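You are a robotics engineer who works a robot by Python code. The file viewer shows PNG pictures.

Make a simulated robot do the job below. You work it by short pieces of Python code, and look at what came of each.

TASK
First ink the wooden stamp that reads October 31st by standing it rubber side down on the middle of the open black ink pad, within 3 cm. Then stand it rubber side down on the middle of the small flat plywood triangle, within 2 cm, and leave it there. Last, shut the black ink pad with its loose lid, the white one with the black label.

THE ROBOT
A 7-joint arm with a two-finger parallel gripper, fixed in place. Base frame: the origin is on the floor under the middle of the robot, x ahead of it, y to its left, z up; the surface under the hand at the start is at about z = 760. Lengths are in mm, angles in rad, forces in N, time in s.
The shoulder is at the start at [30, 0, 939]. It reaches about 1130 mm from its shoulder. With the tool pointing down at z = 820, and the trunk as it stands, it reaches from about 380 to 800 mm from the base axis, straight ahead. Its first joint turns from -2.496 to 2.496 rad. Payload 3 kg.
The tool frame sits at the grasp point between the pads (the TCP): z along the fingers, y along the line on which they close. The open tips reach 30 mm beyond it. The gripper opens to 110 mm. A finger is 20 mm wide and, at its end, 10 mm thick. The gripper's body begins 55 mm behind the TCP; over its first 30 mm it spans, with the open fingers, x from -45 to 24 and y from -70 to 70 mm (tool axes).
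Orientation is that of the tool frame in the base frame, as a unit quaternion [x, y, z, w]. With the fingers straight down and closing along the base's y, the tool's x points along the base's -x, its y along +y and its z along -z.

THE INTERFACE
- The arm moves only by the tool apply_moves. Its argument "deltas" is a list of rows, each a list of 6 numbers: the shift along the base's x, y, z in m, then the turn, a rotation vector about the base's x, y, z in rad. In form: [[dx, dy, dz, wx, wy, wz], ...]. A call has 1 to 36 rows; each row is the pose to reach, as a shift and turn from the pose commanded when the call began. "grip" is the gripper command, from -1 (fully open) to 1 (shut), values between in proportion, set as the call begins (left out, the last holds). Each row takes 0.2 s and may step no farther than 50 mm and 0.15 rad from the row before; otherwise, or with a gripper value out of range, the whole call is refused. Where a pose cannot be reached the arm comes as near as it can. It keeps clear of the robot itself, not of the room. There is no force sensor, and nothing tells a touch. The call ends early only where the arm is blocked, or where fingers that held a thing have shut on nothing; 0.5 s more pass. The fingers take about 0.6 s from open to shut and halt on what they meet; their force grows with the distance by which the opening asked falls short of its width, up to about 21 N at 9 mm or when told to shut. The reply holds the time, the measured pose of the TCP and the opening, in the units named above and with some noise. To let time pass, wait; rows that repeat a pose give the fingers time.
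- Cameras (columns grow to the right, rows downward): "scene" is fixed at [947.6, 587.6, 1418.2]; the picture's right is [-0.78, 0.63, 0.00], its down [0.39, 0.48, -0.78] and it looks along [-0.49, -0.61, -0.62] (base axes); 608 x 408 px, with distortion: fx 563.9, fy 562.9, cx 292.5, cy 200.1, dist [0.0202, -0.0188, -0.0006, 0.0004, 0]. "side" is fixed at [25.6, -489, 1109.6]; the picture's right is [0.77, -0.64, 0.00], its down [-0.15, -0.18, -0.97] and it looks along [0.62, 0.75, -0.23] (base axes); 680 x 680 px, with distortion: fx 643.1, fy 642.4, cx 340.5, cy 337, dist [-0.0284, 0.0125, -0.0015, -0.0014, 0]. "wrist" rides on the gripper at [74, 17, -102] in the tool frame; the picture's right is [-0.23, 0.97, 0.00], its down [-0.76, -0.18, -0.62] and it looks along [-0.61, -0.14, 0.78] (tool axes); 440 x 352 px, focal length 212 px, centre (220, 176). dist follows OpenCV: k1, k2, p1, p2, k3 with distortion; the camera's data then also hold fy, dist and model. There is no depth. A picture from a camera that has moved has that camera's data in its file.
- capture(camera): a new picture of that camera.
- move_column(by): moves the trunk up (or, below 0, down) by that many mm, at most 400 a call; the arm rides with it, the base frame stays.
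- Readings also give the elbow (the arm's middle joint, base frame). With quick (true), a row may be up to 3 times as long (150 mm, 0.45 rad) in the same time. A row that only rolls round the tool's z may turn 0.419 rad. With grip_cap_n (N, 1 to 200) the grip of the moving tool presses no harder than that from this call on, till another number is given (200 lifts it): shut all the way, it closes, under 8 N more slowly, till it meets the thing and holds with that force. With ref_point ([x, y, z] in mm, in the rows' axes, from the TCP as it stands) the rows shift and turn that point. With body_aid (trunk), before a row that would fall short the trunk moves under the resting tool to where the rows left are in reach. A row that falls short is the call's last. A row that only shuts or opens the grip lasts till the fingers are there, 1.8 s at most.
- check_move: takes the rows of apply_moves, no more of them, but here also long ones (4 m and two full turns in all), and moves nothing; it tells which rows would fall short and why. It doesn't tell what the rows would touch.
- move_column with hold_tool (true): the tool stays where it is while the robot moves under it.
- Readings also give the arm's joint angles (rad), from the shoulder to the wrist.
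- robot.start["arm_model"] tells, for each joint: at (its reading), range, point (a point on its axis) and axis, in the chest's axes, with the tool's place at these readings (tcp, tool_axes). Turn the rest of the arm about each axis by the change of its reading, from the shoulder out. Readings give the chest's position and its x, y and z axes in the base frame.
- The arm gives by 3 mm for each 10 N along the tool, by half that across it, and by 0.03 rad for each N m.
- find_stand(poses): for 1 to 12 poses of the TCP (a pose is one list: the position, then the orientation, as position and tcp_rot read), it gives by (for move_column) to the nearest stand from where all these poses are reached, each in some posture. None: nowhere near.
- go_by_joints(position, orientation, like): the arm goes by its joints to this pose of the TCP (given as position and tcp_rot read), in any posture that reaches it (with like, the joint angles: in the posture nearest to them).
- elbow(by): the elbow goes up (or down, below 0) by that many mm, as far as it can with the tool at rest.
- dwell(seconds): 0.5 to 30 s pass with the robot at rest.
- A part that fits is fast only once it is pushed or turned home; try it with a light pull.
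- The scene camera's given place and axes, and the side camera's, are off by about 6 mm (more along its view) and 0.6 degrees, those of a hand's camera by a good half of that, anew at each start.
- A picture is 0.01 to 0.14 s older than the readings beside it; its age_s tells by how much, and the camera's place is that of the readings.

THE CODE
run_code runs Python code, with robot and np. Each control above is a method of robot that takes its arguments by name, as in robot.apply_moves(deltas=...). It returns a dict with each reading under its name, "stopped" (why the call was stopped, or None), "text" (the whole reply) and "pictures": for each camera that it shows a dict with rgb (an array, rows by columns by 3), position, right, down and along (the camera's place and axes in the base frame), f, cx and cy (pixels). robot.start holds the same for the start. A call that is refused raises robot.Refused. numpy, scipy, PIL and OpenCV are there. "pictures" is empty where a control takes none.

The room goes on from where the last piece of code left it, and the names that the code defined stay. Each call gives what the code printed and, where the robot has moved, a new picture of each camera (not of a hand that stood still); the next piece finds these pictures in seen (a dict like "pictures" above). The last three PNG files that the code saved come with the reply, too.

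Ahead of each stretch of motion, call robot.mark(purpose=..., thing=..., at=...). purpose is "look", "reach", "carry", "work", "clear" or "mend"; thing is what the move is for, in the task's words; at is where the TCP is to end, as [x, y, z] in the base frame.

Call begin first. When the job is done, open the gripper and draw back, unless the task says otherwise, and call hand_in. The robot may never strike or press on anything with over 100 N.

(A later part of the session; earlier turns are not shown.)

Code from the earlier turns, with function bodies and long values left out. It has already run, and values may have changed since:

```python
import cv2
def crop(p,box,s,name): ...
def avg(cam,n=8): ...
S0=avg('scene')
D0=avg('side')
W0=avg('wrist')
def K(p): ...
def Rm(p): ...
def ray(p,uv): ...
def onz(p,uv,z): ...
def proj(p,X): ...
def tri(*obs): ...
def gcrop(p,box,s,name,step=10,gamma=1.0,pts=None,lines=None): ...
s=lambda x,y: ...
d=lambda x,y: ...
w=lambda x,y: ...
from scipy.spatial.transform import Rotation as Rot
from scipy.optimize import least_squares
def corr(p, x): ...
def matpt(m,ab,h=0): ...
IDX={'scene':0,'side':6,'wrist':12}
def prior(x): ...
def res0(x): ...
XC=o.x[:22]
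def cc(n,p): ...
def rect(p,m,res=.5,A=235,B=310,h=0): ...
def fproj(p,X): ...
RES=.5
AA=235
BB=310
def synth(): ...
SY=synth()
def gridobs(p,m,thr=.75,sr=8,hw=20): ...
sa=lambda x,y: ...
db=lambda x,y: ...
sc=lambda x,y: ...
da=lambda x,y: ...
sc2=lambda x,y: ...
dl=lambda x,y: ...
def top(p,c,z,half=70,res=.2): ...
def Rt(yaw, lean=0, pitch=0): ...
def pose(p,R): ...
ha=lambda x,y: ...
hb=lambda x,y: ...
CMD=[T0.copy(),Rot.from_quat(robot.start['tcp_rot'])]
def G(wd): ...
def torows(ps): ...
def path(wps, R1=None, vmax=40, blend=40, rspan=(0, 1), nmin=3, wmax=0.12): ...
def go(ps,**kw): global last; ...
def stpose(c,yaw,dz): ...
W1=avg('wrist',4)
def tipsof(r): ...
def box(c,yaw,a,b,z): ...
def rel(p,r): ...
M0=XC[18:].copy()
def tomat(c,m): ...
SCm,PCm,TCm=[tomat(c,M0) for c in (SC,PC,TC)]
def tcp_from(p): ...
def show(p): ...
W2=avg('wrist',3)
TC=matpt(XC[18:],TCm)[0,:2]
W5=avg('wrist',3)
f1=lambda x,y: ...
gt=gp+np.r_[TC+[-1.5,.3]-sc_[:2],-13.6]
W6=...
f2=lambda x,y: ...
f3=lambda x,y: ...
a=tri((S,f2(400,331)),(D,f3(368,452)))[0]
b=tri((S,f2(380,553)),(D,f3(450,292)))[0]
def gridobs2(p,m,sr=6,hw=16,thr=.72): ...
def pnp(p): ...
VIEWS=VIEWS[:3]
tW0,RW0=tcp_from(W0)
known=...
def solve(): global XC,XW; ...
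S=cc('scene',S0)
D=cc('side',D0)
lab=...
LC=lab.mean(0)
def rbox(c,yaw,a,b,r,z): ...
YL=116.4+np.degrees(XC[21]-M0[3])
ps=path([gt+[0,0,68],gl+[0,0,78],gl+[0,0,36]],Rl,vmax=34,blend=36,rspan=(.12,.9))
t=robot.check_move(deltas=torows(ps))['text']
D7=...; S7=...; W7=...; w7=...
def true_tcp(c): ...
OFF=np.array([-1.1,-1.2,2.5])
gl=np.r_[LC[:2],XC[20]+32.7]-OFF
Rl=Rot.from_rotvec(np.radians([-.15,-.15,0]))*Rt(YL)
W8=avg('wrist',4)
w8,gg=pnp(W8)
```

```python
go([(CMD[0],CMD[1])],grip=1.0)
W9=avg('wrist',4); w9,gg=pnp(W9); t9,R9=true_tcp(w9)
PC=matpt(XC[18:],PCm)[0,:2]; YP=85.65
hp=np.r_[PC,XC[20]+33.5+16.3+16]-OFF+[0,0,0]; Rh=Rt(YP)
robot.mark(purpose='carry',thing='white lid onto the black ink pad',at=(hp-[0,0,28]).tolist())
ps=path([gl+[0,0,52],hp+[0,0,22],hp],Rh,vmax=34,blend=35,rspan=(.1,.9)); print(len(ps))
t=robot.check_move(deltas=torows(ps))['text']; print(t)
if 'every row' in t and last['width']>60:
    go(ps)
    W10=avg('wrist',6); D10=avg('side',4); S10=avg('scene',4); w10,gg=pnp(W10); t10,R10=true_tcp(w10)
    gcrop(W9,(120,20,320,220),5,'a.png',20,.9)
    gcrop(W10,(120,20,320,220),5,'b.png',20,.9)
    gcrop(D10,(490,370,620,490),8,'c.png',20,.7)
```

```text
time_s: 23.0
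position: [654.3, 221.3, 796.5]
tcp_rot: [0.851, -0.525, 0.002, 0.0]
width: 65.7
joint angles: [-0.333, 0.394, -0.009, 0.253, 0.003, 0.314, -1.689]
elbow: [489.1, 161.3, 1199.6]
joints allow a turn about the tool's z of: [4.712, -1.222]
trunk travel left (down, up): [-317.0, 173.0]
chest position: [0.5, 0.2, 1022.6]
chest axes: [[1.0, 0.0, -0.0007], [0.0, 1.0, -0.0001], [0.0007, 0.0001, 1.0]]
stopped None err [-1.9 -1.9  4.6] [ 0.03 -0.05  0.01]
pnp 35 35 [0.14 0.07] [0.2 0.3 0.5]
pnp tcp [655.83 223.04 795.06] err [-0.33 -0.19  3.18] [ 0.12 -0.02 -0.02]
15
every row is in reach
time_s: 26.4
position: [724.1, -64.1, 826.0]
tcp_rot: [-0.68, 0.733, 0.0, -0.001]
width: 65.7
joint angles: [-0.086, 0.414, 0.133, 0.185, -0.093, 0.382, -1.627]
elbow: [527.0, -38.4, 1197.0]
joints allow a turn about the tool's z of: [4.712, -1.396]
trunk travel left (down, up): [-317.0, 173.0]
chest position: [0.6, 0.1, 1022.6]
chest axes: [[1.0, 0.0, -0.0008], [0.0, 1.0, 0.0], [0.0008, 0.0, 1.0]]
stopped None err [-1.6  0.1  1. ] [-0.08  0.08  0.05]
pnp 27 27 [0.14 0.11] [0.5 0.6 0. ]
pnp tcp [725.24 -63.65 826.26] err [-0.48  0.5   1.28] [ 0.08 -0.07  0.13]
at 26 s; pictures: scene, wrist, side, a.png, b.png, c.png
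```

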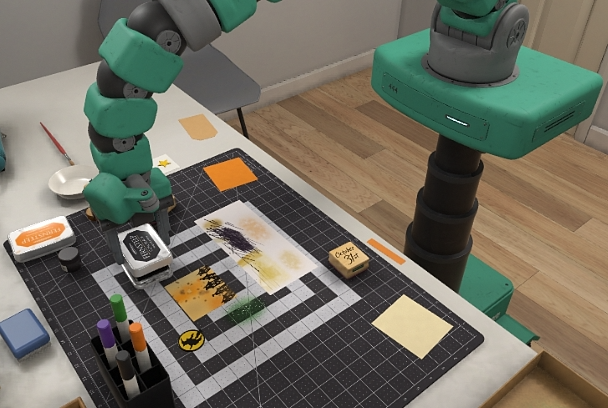

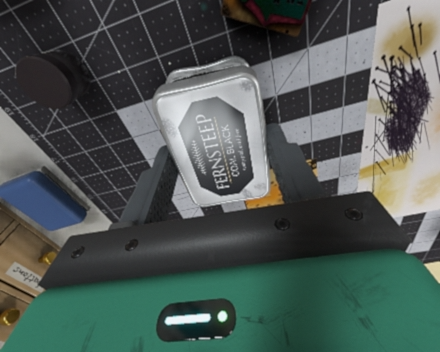

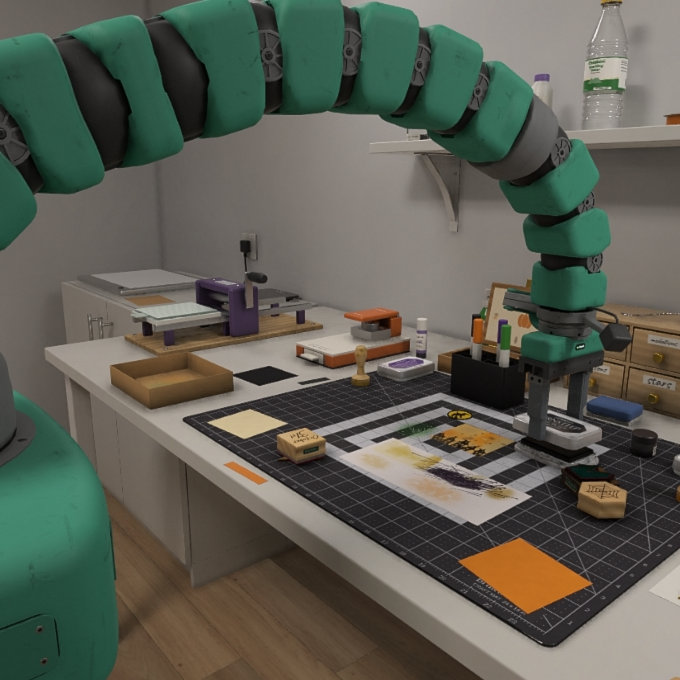

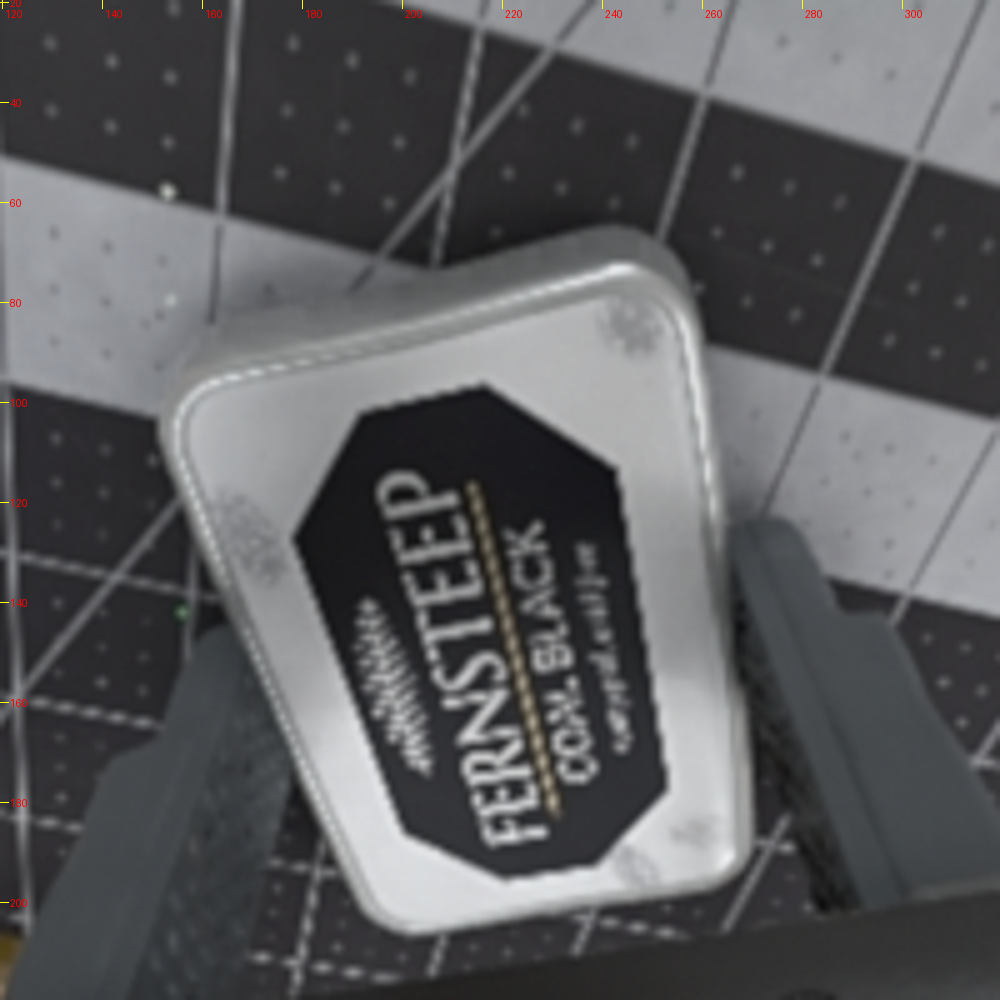

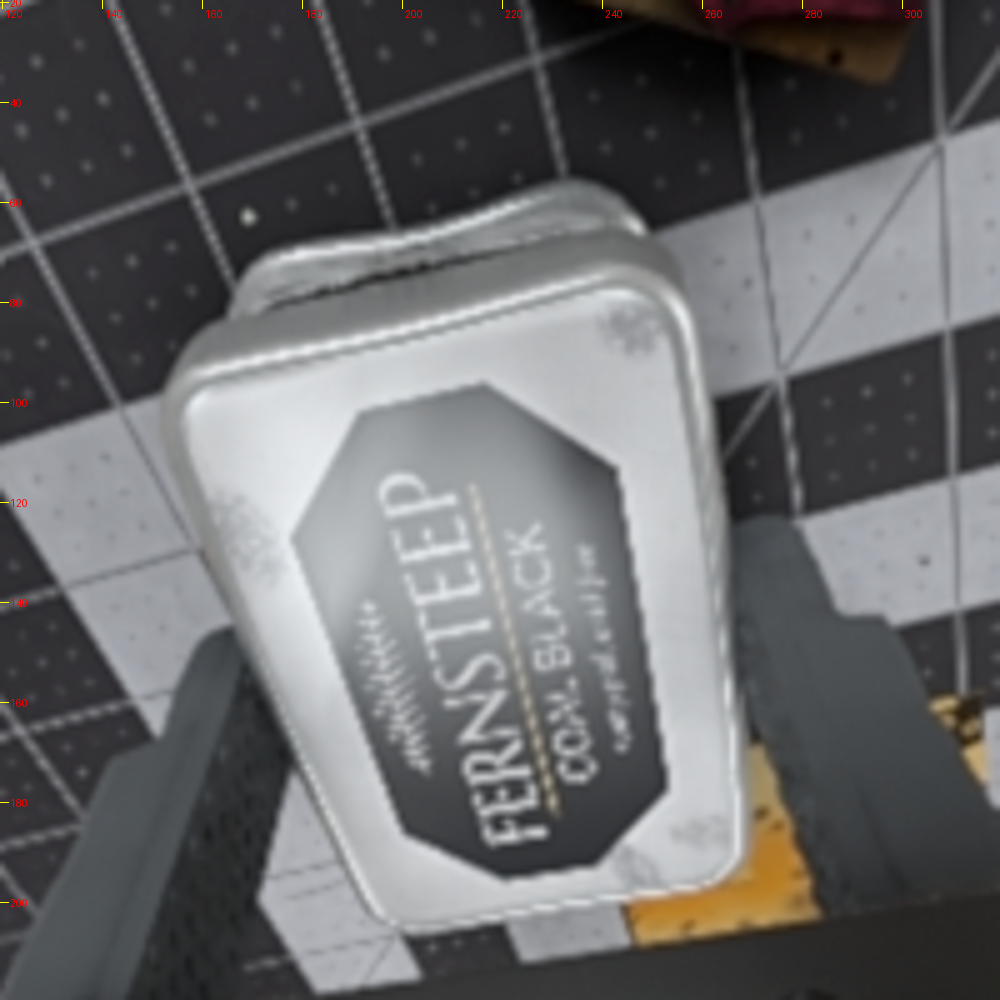

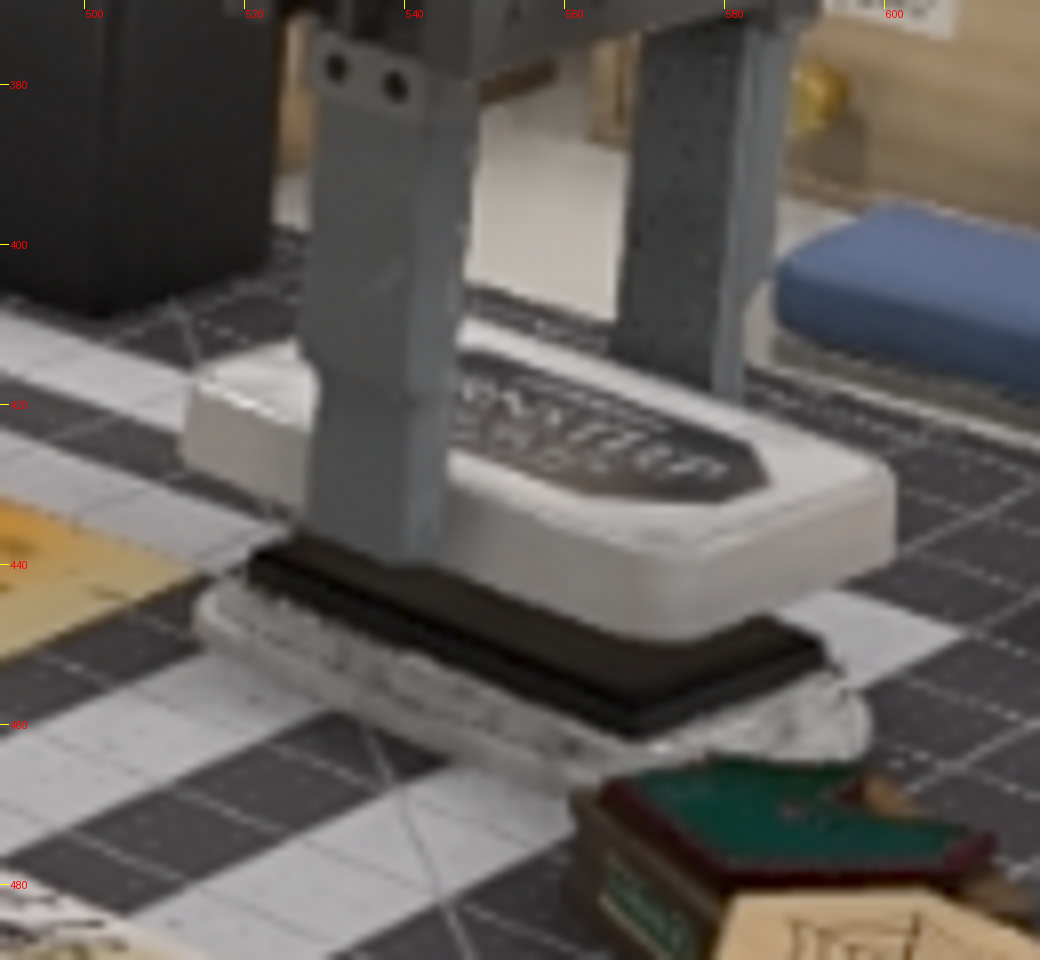

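```python
f4=lambda x,y:(120+x/5-.5,20+y/5-.5)
lc=[(360,413),(486,383),(618,468),(669,790),(597,864),(503,880),(404,833),(294,539)]
l9=np.array([onz(w9,f4(*c),XC[20]+13.9) for c in lc])
l10=((l9-w9['position'])@Rm(w9).T)@Rm(w10)+w10['position']
dv=(l10[3]+l10[4]+l10[5]+l10[6])-(l10[2]+l10[1]+l10[0]+l10[7]); yl10=np.degrees(np.arctan2(dv[1],dv[0])); print(l9.mean(0),l10.mean(0),yl10,l10[:,2])
def edgefit(p,A,B,n=14,sign=1,rng=2.5):
    # strongest edge across the projected segment; returns pixel points
    a,b=fproj(p,np.array([A,B])); t=(b-a)/np.linalg.norm(b-a); nn=np.array([-t[1],t[0]])
    gimg=cv2.cvtColor(p['rgb'],cv2.COLOR_RGB2GRAY).astype(np.float32); out=[]
    from scipy.ndimage import map_coordinates as mc
    for f in np.linspace(.12,.88,n):
        c=a+(b-a)*f; ss=np.arange(-rng,rng+.01,.1); P=c+ss[:,None]*nn
        v=mc(gimg,[P[:,1],P[:,0]],order=3); dg=np.abs(np.gradient(v)); out.append(P[dg.argmax()])
    return np.array(out)
s7=cc('scene',S7); d7=cc('side',D7); zt=XC[20]+16.3
PCn=PC+[.8,-.8]
def padlines(p,c,y): return [fproj(p,box(c,y,76,47.5,zt)),fproj(p,rbox(c,y,97,68,9,XC[20])),fproj(p,rbox(c,y,97,68,9,XC[20]+4.5)),fproj(p,box(c,y,77,48.5,zt-4.5))]
gcrop(S7,(110,230,180,295),14,'a.png',10,.6,lines=padlines(s7,PCn,YP))
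gcrop(D7,(505,420,605,475),14,'b.png',10,.6,lines=padlines(d7,PCn,YP))
gcrop(W10,(150,40,270,100),10,'c.png',10,.8,lines=padlines(w10,PCn,YP)+[fproj(w10,rbox(l10.mean(0),yl10,97,68,9,l10[:,2].mean()-13.9))])
print(PCn)
```

```text
[656.0957 222.7628 775.5779] [725.303  -63.9692 806.7735] 85.70486196799426 [806.6373 806.6568 806.7179 806.8849 806.9088 806.8891 806.8292 806.6641]
[725.4213 -66.153 ]
at 26 s; pictures: a.png, b.png, c.png
```

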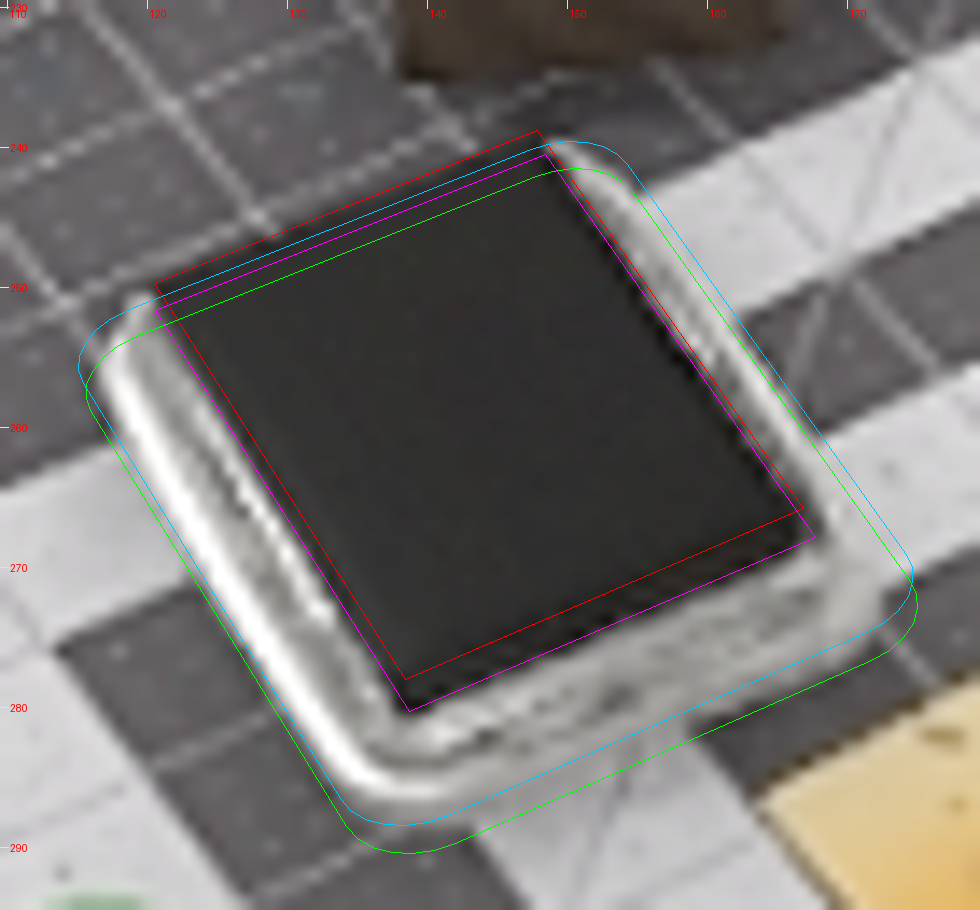

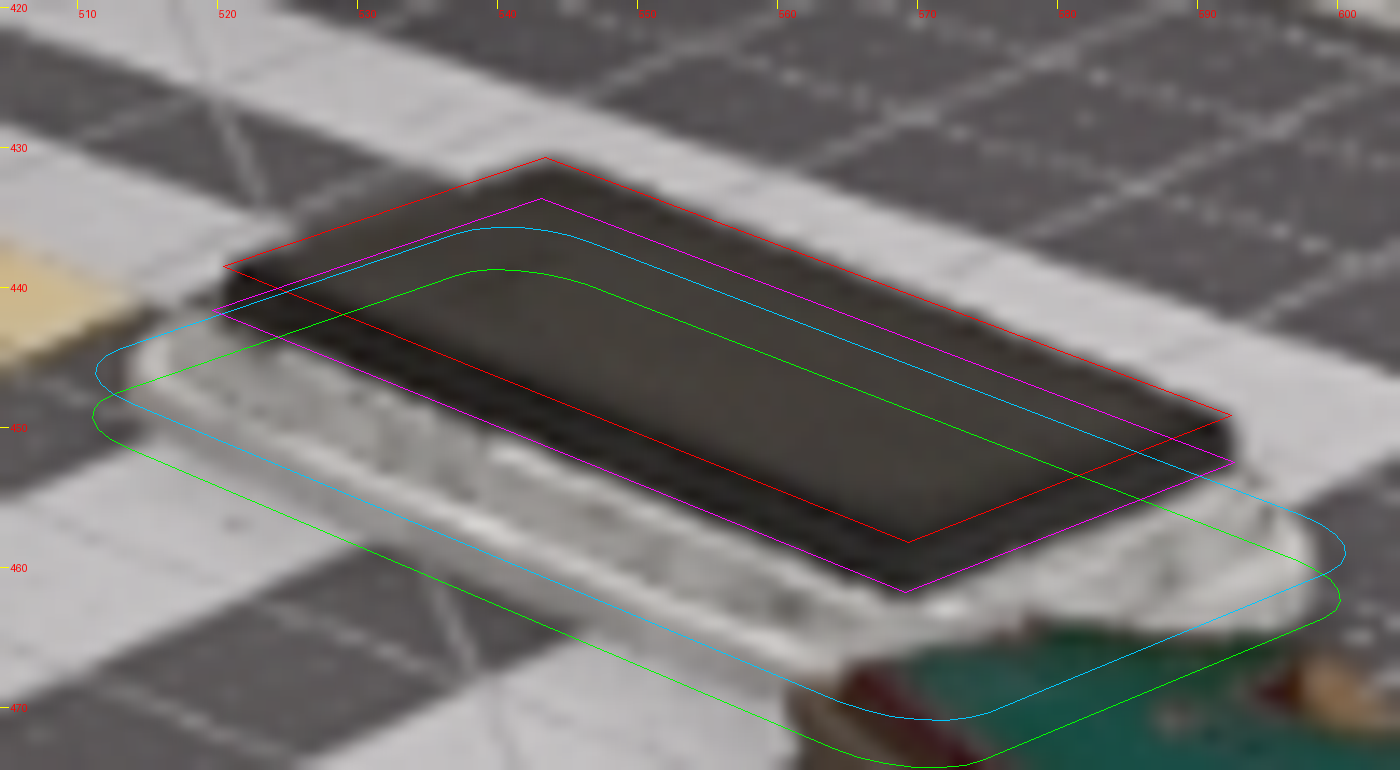

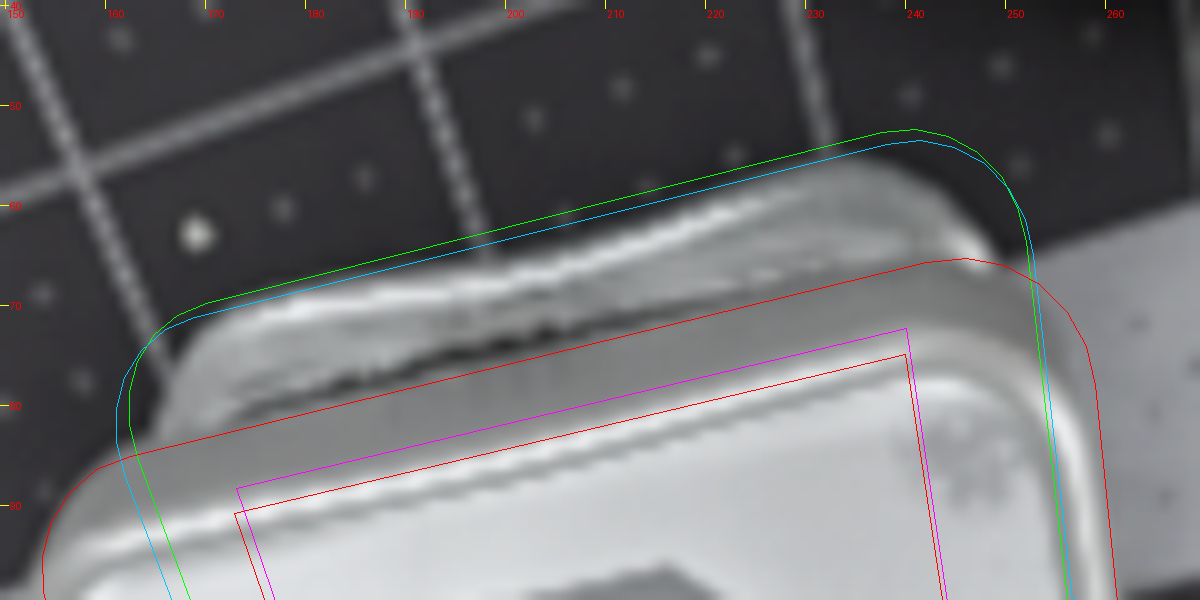

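```python
def lidpose(c):
    l=((l9-w9['position'])@Rm(w9).T)@Rm(c)+c['position']; dv=(l[3]+l[4]+l[5]+l[6])-(l[2]+l[1]+l[0]+l[7])
    print('lid',l.mean(0).round(2),'yaw',np.degrees(np.arctan2(dv[1],dv[0])).round(2),l[:,2].round(2)); return l.mean(0)
tg=CMD[0]+np.r_[PCn-l10.mean(0)[:2],-17.5]
robot.mark(purpose='carry',thing='white lid onto the black ink pad',at=(tg-[0,0,10]).tolist())
go(path([CMD[0]+np.r_[PCn-l10.mean(0)[:2],-9],tg],vmax=7,blend=4))
W11=avg('wrist',6); D11=avg('side',4); S11=avg('scene',4); w11,gg=pnp(W11); t11,R11=true_tcp(w11); l11=lidpose(w11); print(PCn)
gcrop(W11,(120,20,320,220),5,'b.png',20,.9,pts=[f4(*c) for c in lc])
gcrop(D11,(505,405,610,475),12,'c.png',10,.6,lines=[fproj(D,rbox(PCn,YP,97,68,9,l11[2]-13.9))])
gcrop(S11,(105,225,185,295),12,'a.png',10,.8,lines=[fproj(S,rbox(PCn,YP,97,68,9,l11[2]-13.9))])
```

```text
time_s: 27.5
position: [724.4, -65.8, 809.0]
tcp_rot: [-0.68, 0.733, 0.0, 0.0]
width: 65.7
joint angles: [-0.084, 0.422, 0.134, 0.185, -0.086, 0.374, -1.632]
elbow: [529.0, -42.2, 1185.1]
joints allow a turn about the tool's z of: [4.712, -1.396]
trunk travel left (down, up): [-317.0, 173.0]
chest position: [0.6, 0.1, 1022.6]
chest axes: [[1.0, 0.0, -0.0008], [0.0, 1.0, 0.0], [0.0008, 0.0, 1.0]]
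stopped None err [-1.4  0.5  1.5] [-0.    0.    0.05]
pnp 23 23 [0.11 0.09] [ 1.5 -0.3  1.2]
pnp tcp [724.93 -65.58 809.56] err [-0.91  0.76  2.08] [ 0.13 -0.12  0.11]
lid [725.01 -65.88 790.08] yaw 85.69 [789.91 789.91 789.98 790.2  790.24 790.24 790.17 789.96]
[725.4213 -66.153 ]
at 28 s; pictures: scene, wrist, side, b.png, c.png, a.png
```

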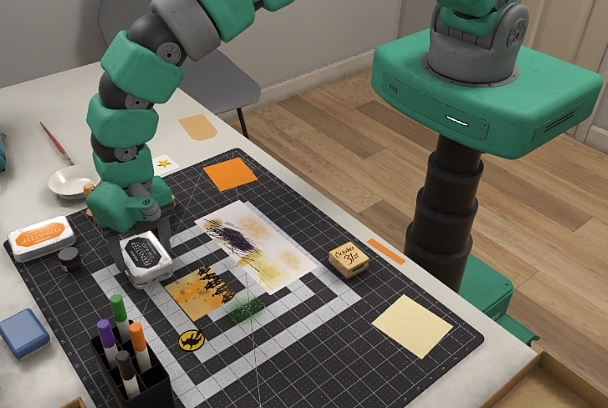

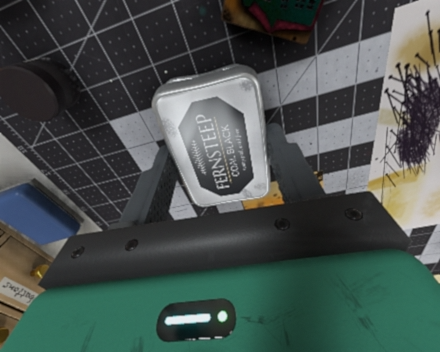

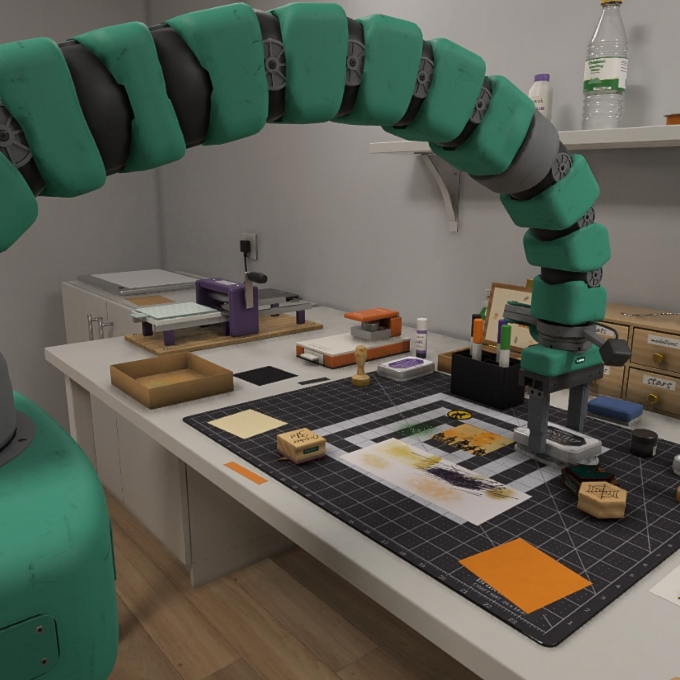

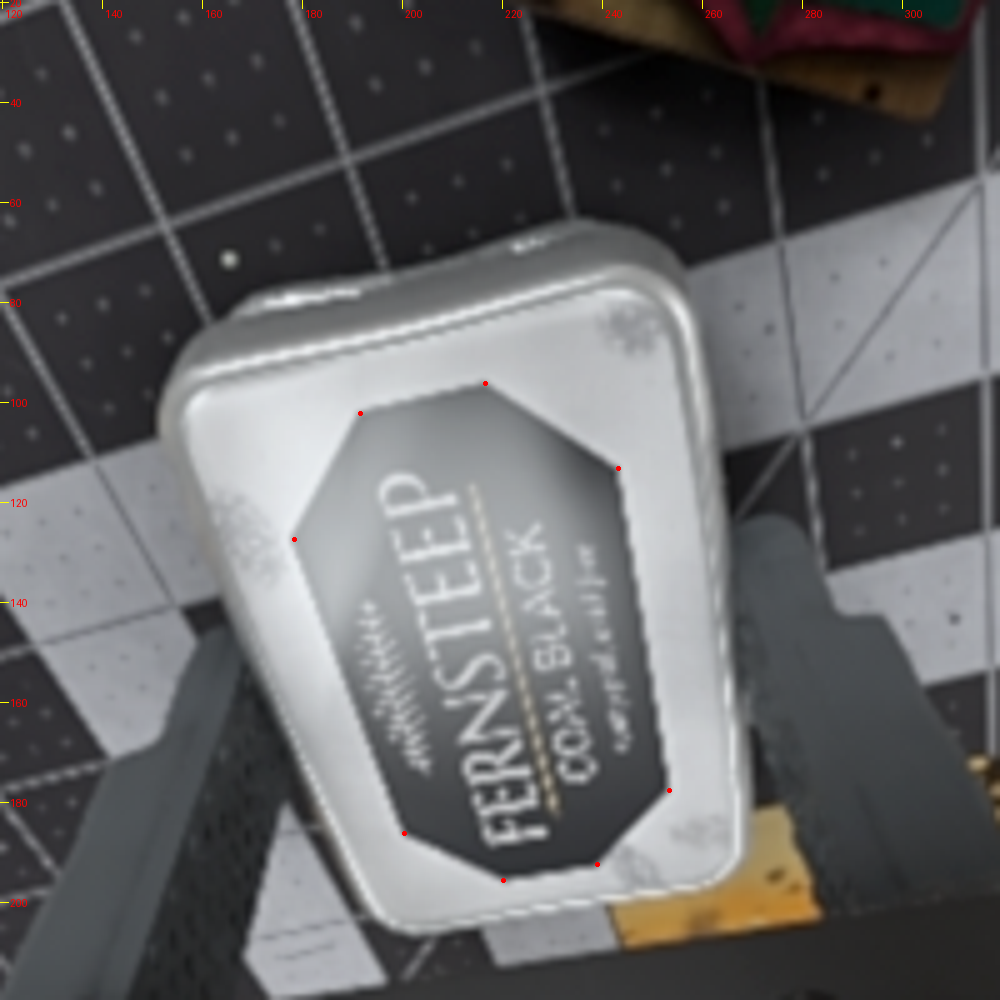

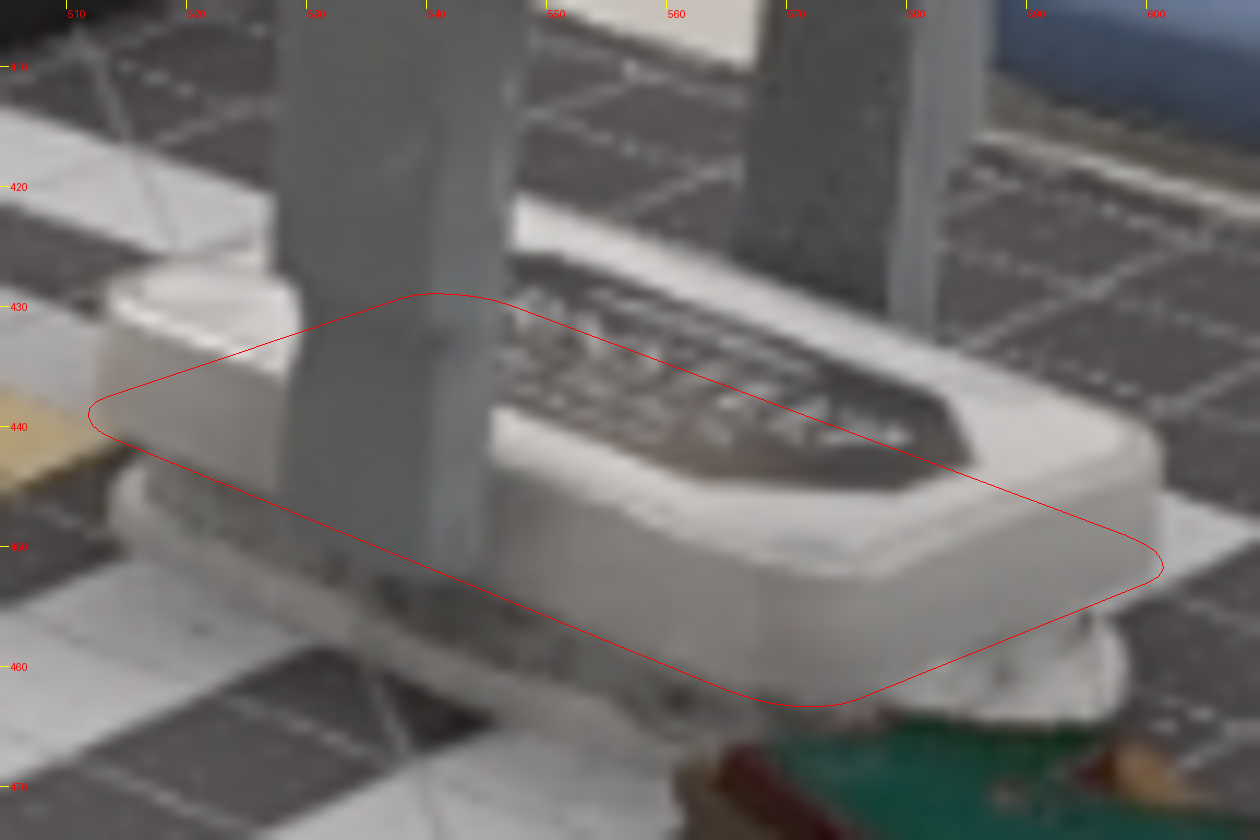

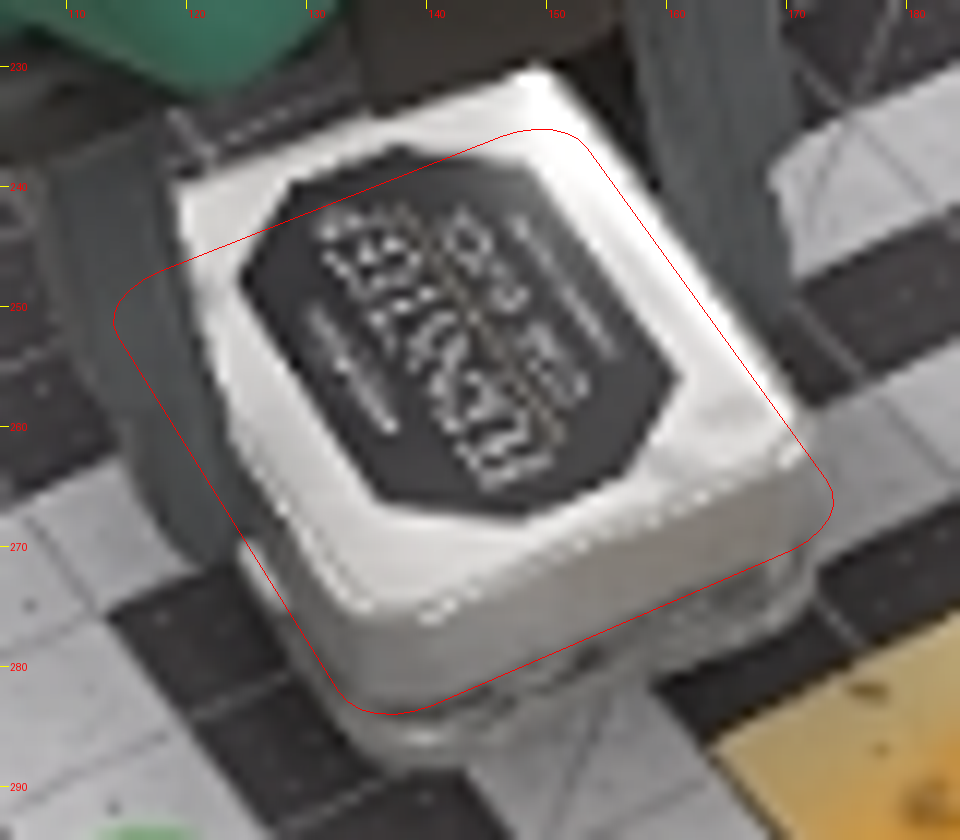

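```python
gcrop(D0,(370,350,440,390),16,'a.png',10,.9)
gcrop(W7,(0,130,90,220),10,'b.png',10,.9)
# orange pad: label size is the same as on the black lid
lm=l9-l9.mean(0); a=np.radians(-YL); lm=np.c_[lm[:,0]*np.cos(a)-lm[:,1]*np.sin(a),lm[:,0]*np.sin(a)+lm[:,1]*np.cos(a)]; print(lm.round(1))
fo=lambda x,y:(x/12-.5,205+y/12-.5)
oc=[(180,425),(265,330),(640,205),(757,222),(783,280),(715,372),(330,505),(203,488)]
L=[]
for h in (17,18.5,20):
    q=np.array([onz(S,fo(*c),XC[20]+h) for c in oc]); dv=q[1]+q[6]+q[0]+q[7]-q[2]-q[5]-q[3]-q[4]; y=np.degrees(np.arctan2(dv[1],dv[0])); L.append(fproj(S,rbox(q.mean(0),y,94,63.5,9,XC[20])))
gcrop(S0,(0,205,90,275),14,'c.png',10,.6,lines=L)
```

```text
[[-38.8  -7.7]
 [-38.9   7.6]
 [-25.5  20.9]
 [ 25.9  20.7]
 [ 38.5   7.6]
 [ 38.7  -7.8]
 [ 25.5 -20.7]
 [-25.3 -20.7]]
at 28 s; pictures: a.png, b.png, c.png
```

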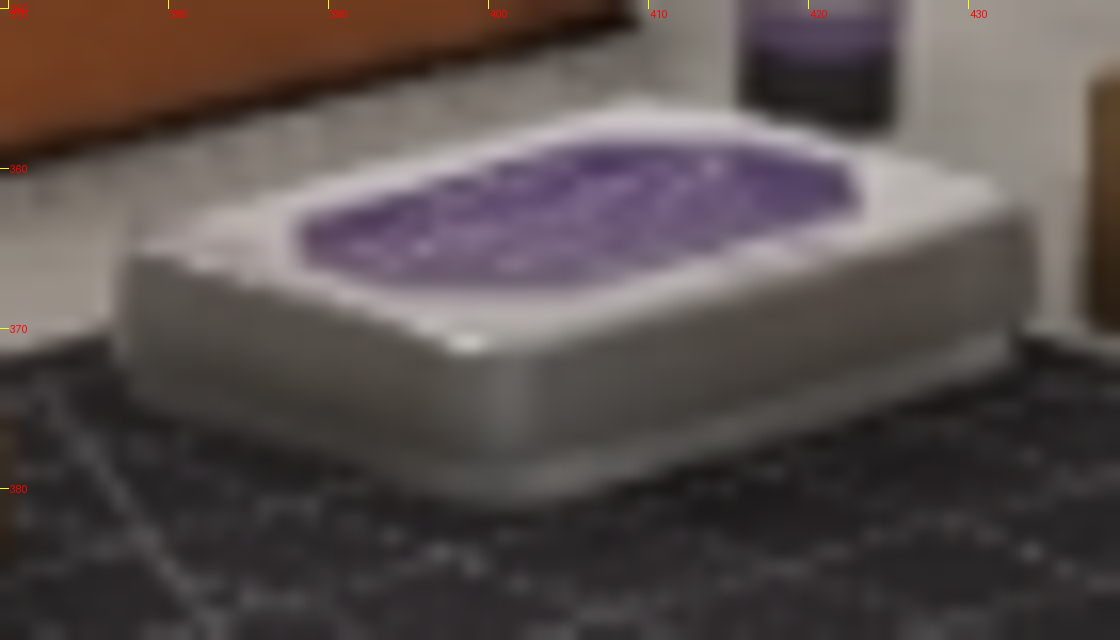

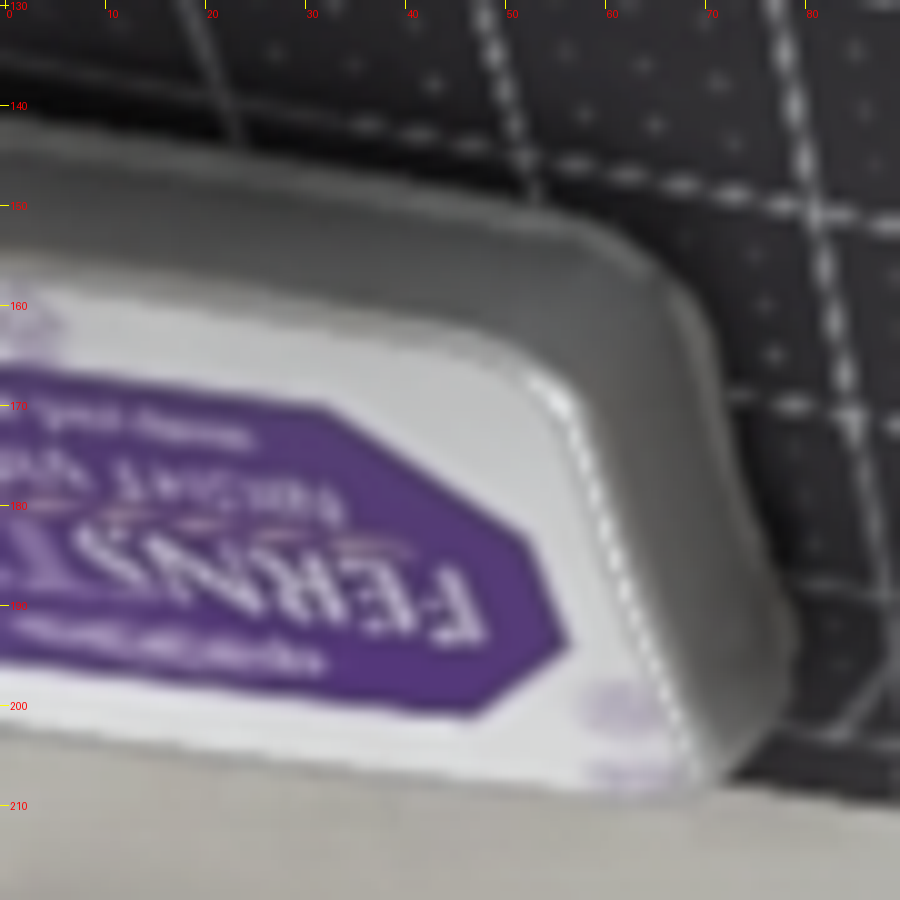

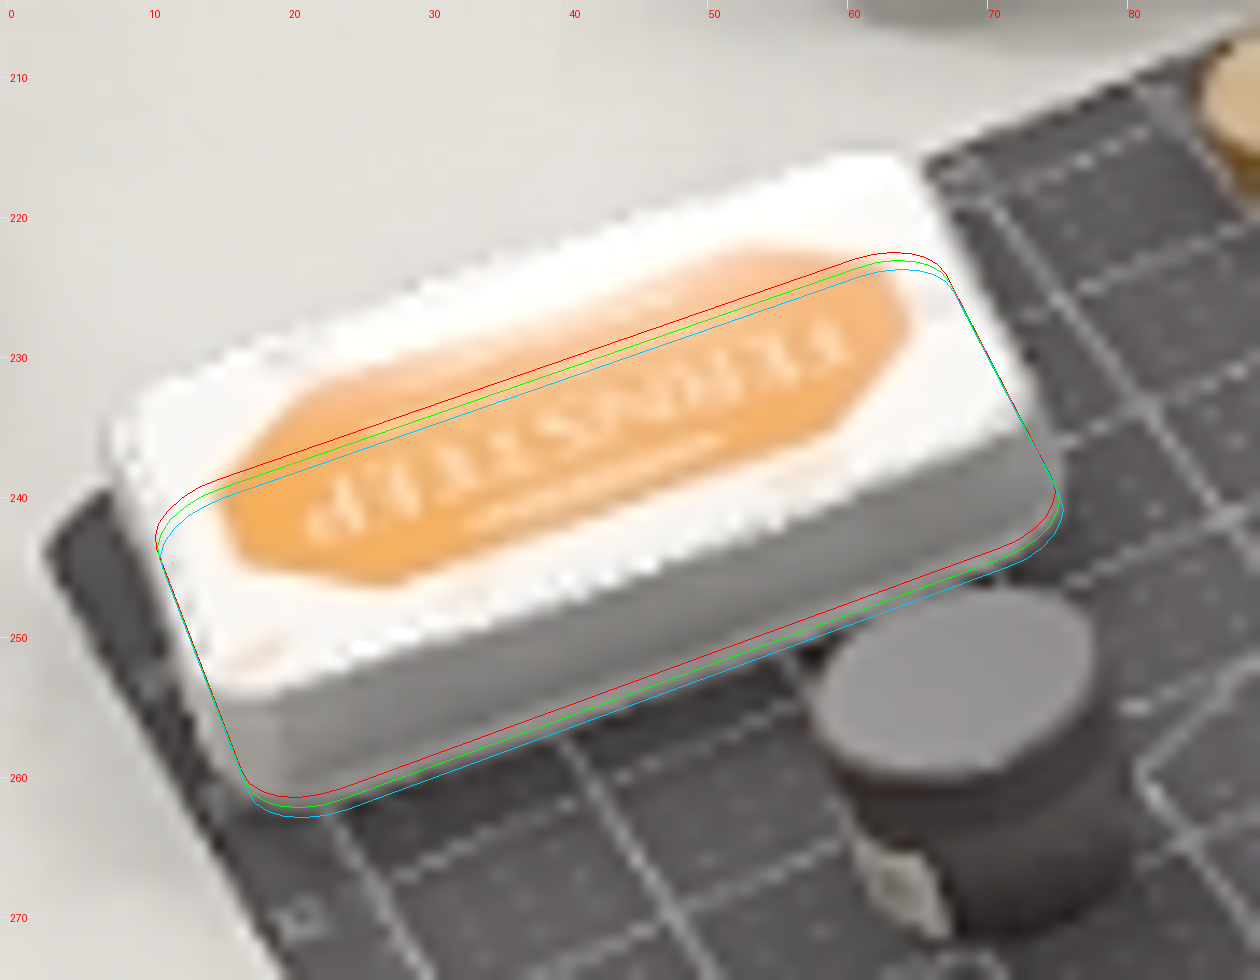

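```python
tg=CMD[0]+[.4,-.3,-14.6]
robot.mark(purpose='work',thing='press the lid home on the black ink pad',at=tg.tolist())
c0=CMD[0].copy()
go([(c0+[.4,-.3,-dz],CMD[1]) for dz in (2,5,8,10.5,12.8,14.6)])
W12=avg('wrist',6); D12=avg('side',4); S12=avg('scene',4); w12,gg=pnp(W12); t12,R12=true_tcp(w12); l12=lidpose(w12); print(PCn)
gcrop(W12,(120,20,320,220),5,'b.png',20,.9,pts=[f4(*c) for c in lc])
gcrop(D12,(505,405,610,475),12,'c.png',10,.6,lines=[fproj(D,rbox(PCn,YP,97,68,9,XC[20]+5))])
gcrop(S12,(105,225,185,295),12,'a.png',10,.8,lines=[fproj(S,rbox(PCn,YP,97,68,9,XC[20]+5))])
```

```text
time_s: 28.9
position: [726.5, -67.5, 799.2]
tcp_rot: [-0.68, 0.733, 0.0, -0.001]
width: 65.7
joint angles: [-0.082, 0.431, 0.133, 0.182, -0.08, 0.372, -1.634]
elbow: [528.9, -38.9, 1176.7]
joints allow a turn about the tool's z of: [4.712, -1.396]
trunk travel left (down, up): [-317.0, 173.0]
chest position: [-0.0, 0.3, 1022.8]
chest axes: [[1.0, 0.0, -0.0001], [0.0, 1.0, -0.0002], [0.0001, 0.0002, 1.0]]
stopped None err [ 0.3 -0.9  6.3] [-0.08  0.08  0.05]
pnp 24 24 [0.12 0.1 ] [0.8 0.8 1.2]
pnp tcp [726.03 -66.08 800.83] err [-0.21  0.56  7.95] [ 0.   -0.08  0.1 ]
lid [726.1  -66.42 781.34] yaw 85.68 [781.26 781.27 781.32 781.42 781.43 781.41 781.37 781.27]
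[725.4213 -66.153 ]
at 29 s; pictures: scene, wrist, side, b.png, c.png, a.png
```

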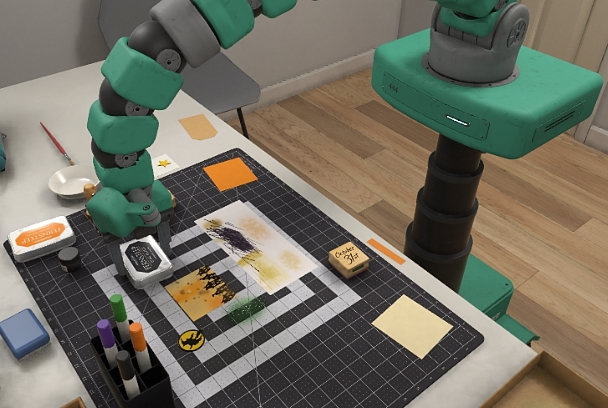

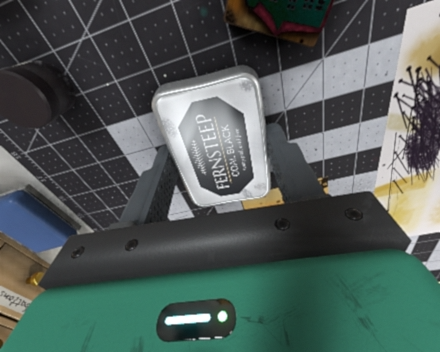

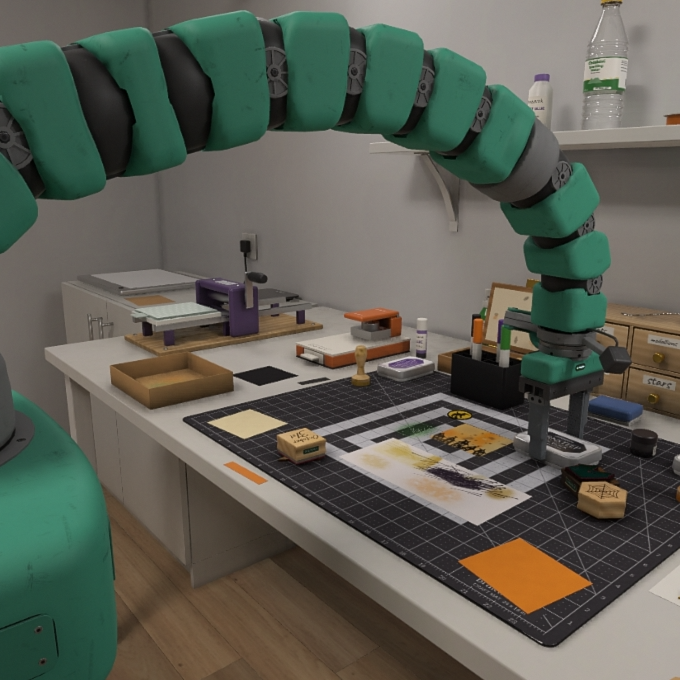

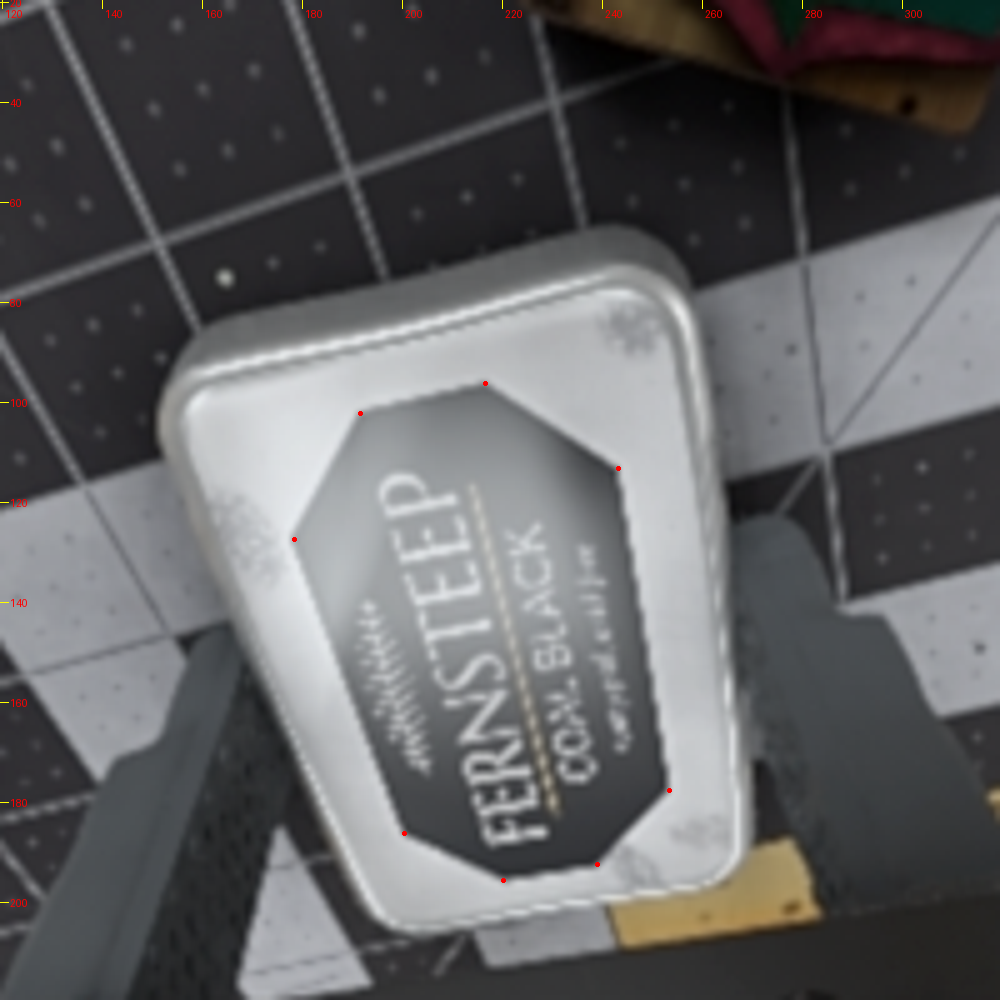

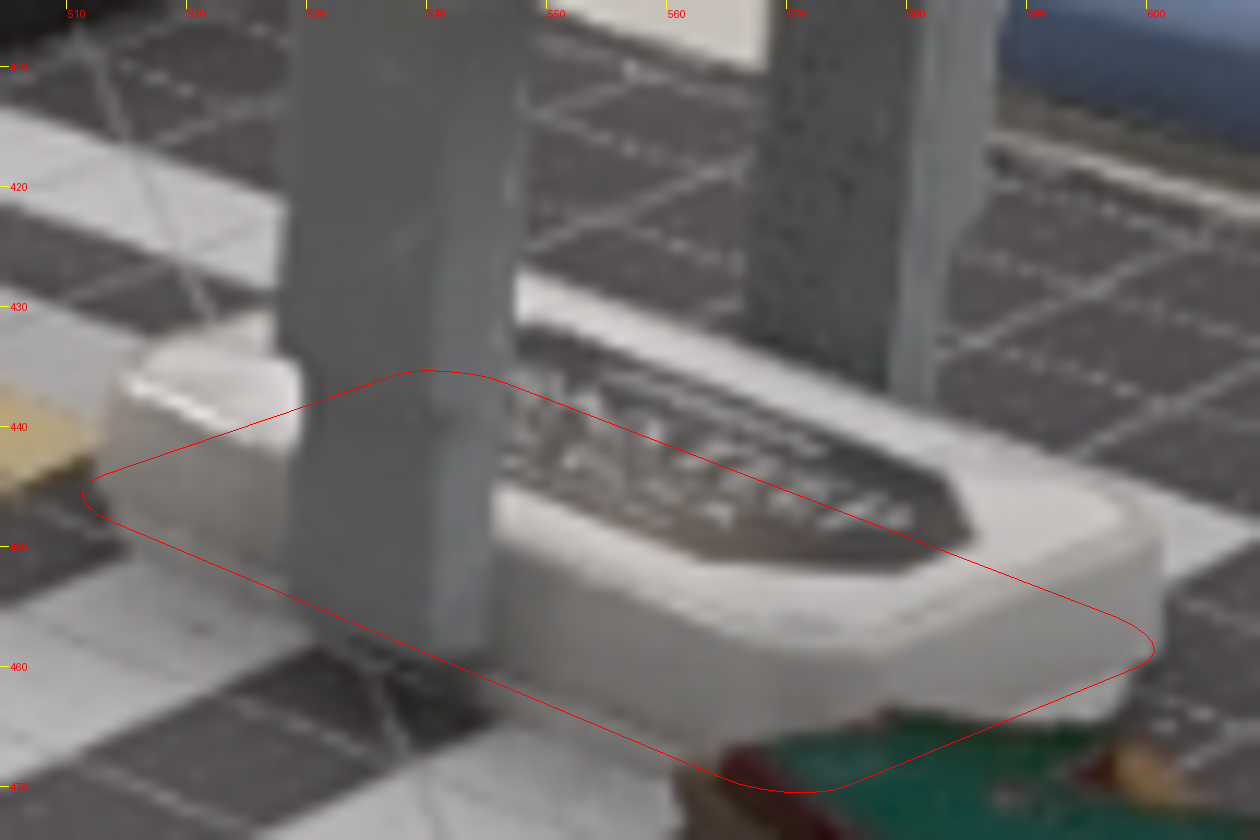

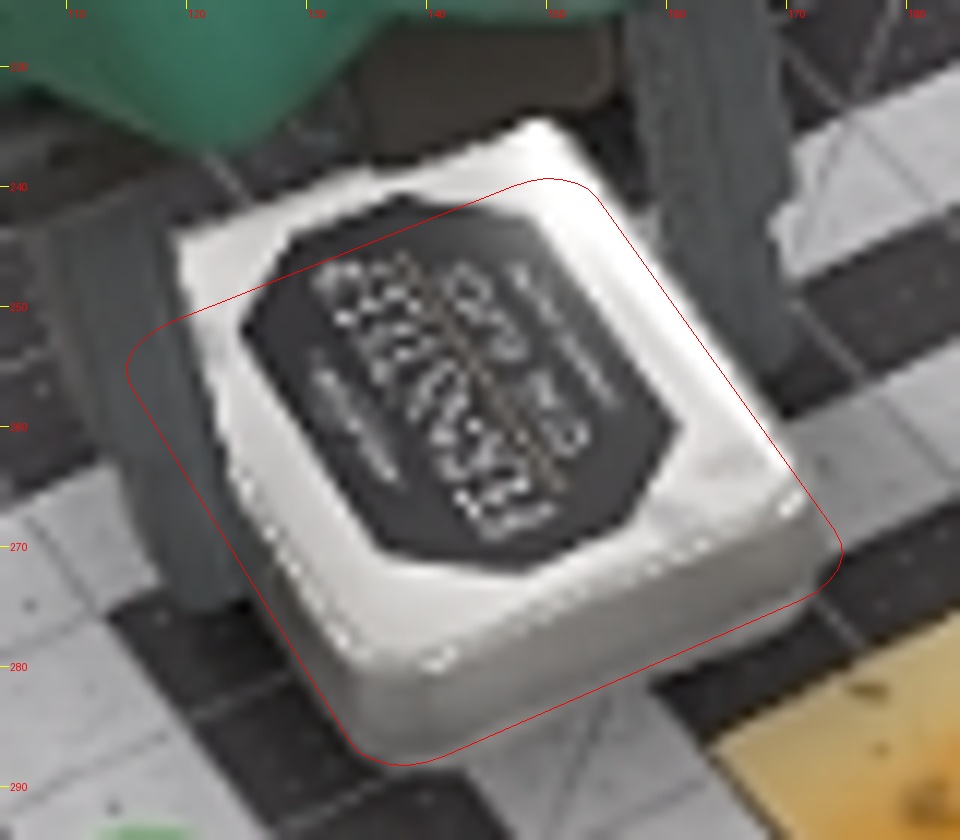

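```python
c0=CMD[0].copy()
robot.mark(purpose='work',thing='try the lid of the black ink pad with a light pull',at=(c0+[0,0,11.5]).tolist())
go([(c0+[0,0,dz],CMD[1]) for dz in (3,7,10,11.5)])
W13=avg('wrist',6); D13=avg('side',4); S13=avg('scene',4); w13,gg=pnp(W13); t13,R13=true_tcp(w13); l13=lidpose(w13)
gcrop(W13,(120,20,320,220),5,'b.png',20,.9,pts=[f4(*c) for c in lc])
gcrop(D13,(505,405,610,475),12,'c.png',10,.8,lines=[fproj(D,rbox(PCn,YP,94,63.5,9,XC[20]))])
gcrop(S13,(105,225,185,295),12,'a.png',10,.8,lines=[fproj(S,rbox(PCn,YP,94,63.5,9,XC[20]))])
```

```text
time_s: 30.2
position: [725.1, -65.7, 806.0]
tcp_rot: [-0.68, 0.733, 0.001, 0.0]
width: 65.7
joint angles: [-0.08, 0.426, 0.131, 0.183, -0.082, 0.374, -1.632]
elbow: [527.8, -40.9, 1183.4]
joints allow a turn about the tool's z of: [4.712, -1.396]
trunk travel left (down, up): [-317.0, 173.0]
chest position: [0.7, 0.1, 1022.6]
chest axes: [[1.0, 0.0, -0.0009], [0.0, 1.0, 0.0], [0.0009, 0.0, 1.0]]
stopped None err [-1.1  0.9  1.6] [0.08 0.08 0.05]
pnp 23 23 [0.11 0.09] [-0.5  1.   0.6]
pnp tcp [725.72 -65.45 806.33] err [-0.52  1.18  1.95] [ 0.11 -0.1   0.09]
lid [725.79 -65.75 786.84] yaw 85.67 [786.68 786.69 786.76 786.96 787.   786.99 786.92 786.72]
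at 30 s; pictures: scene, wrist, side, b.png, c.png, a.png
```

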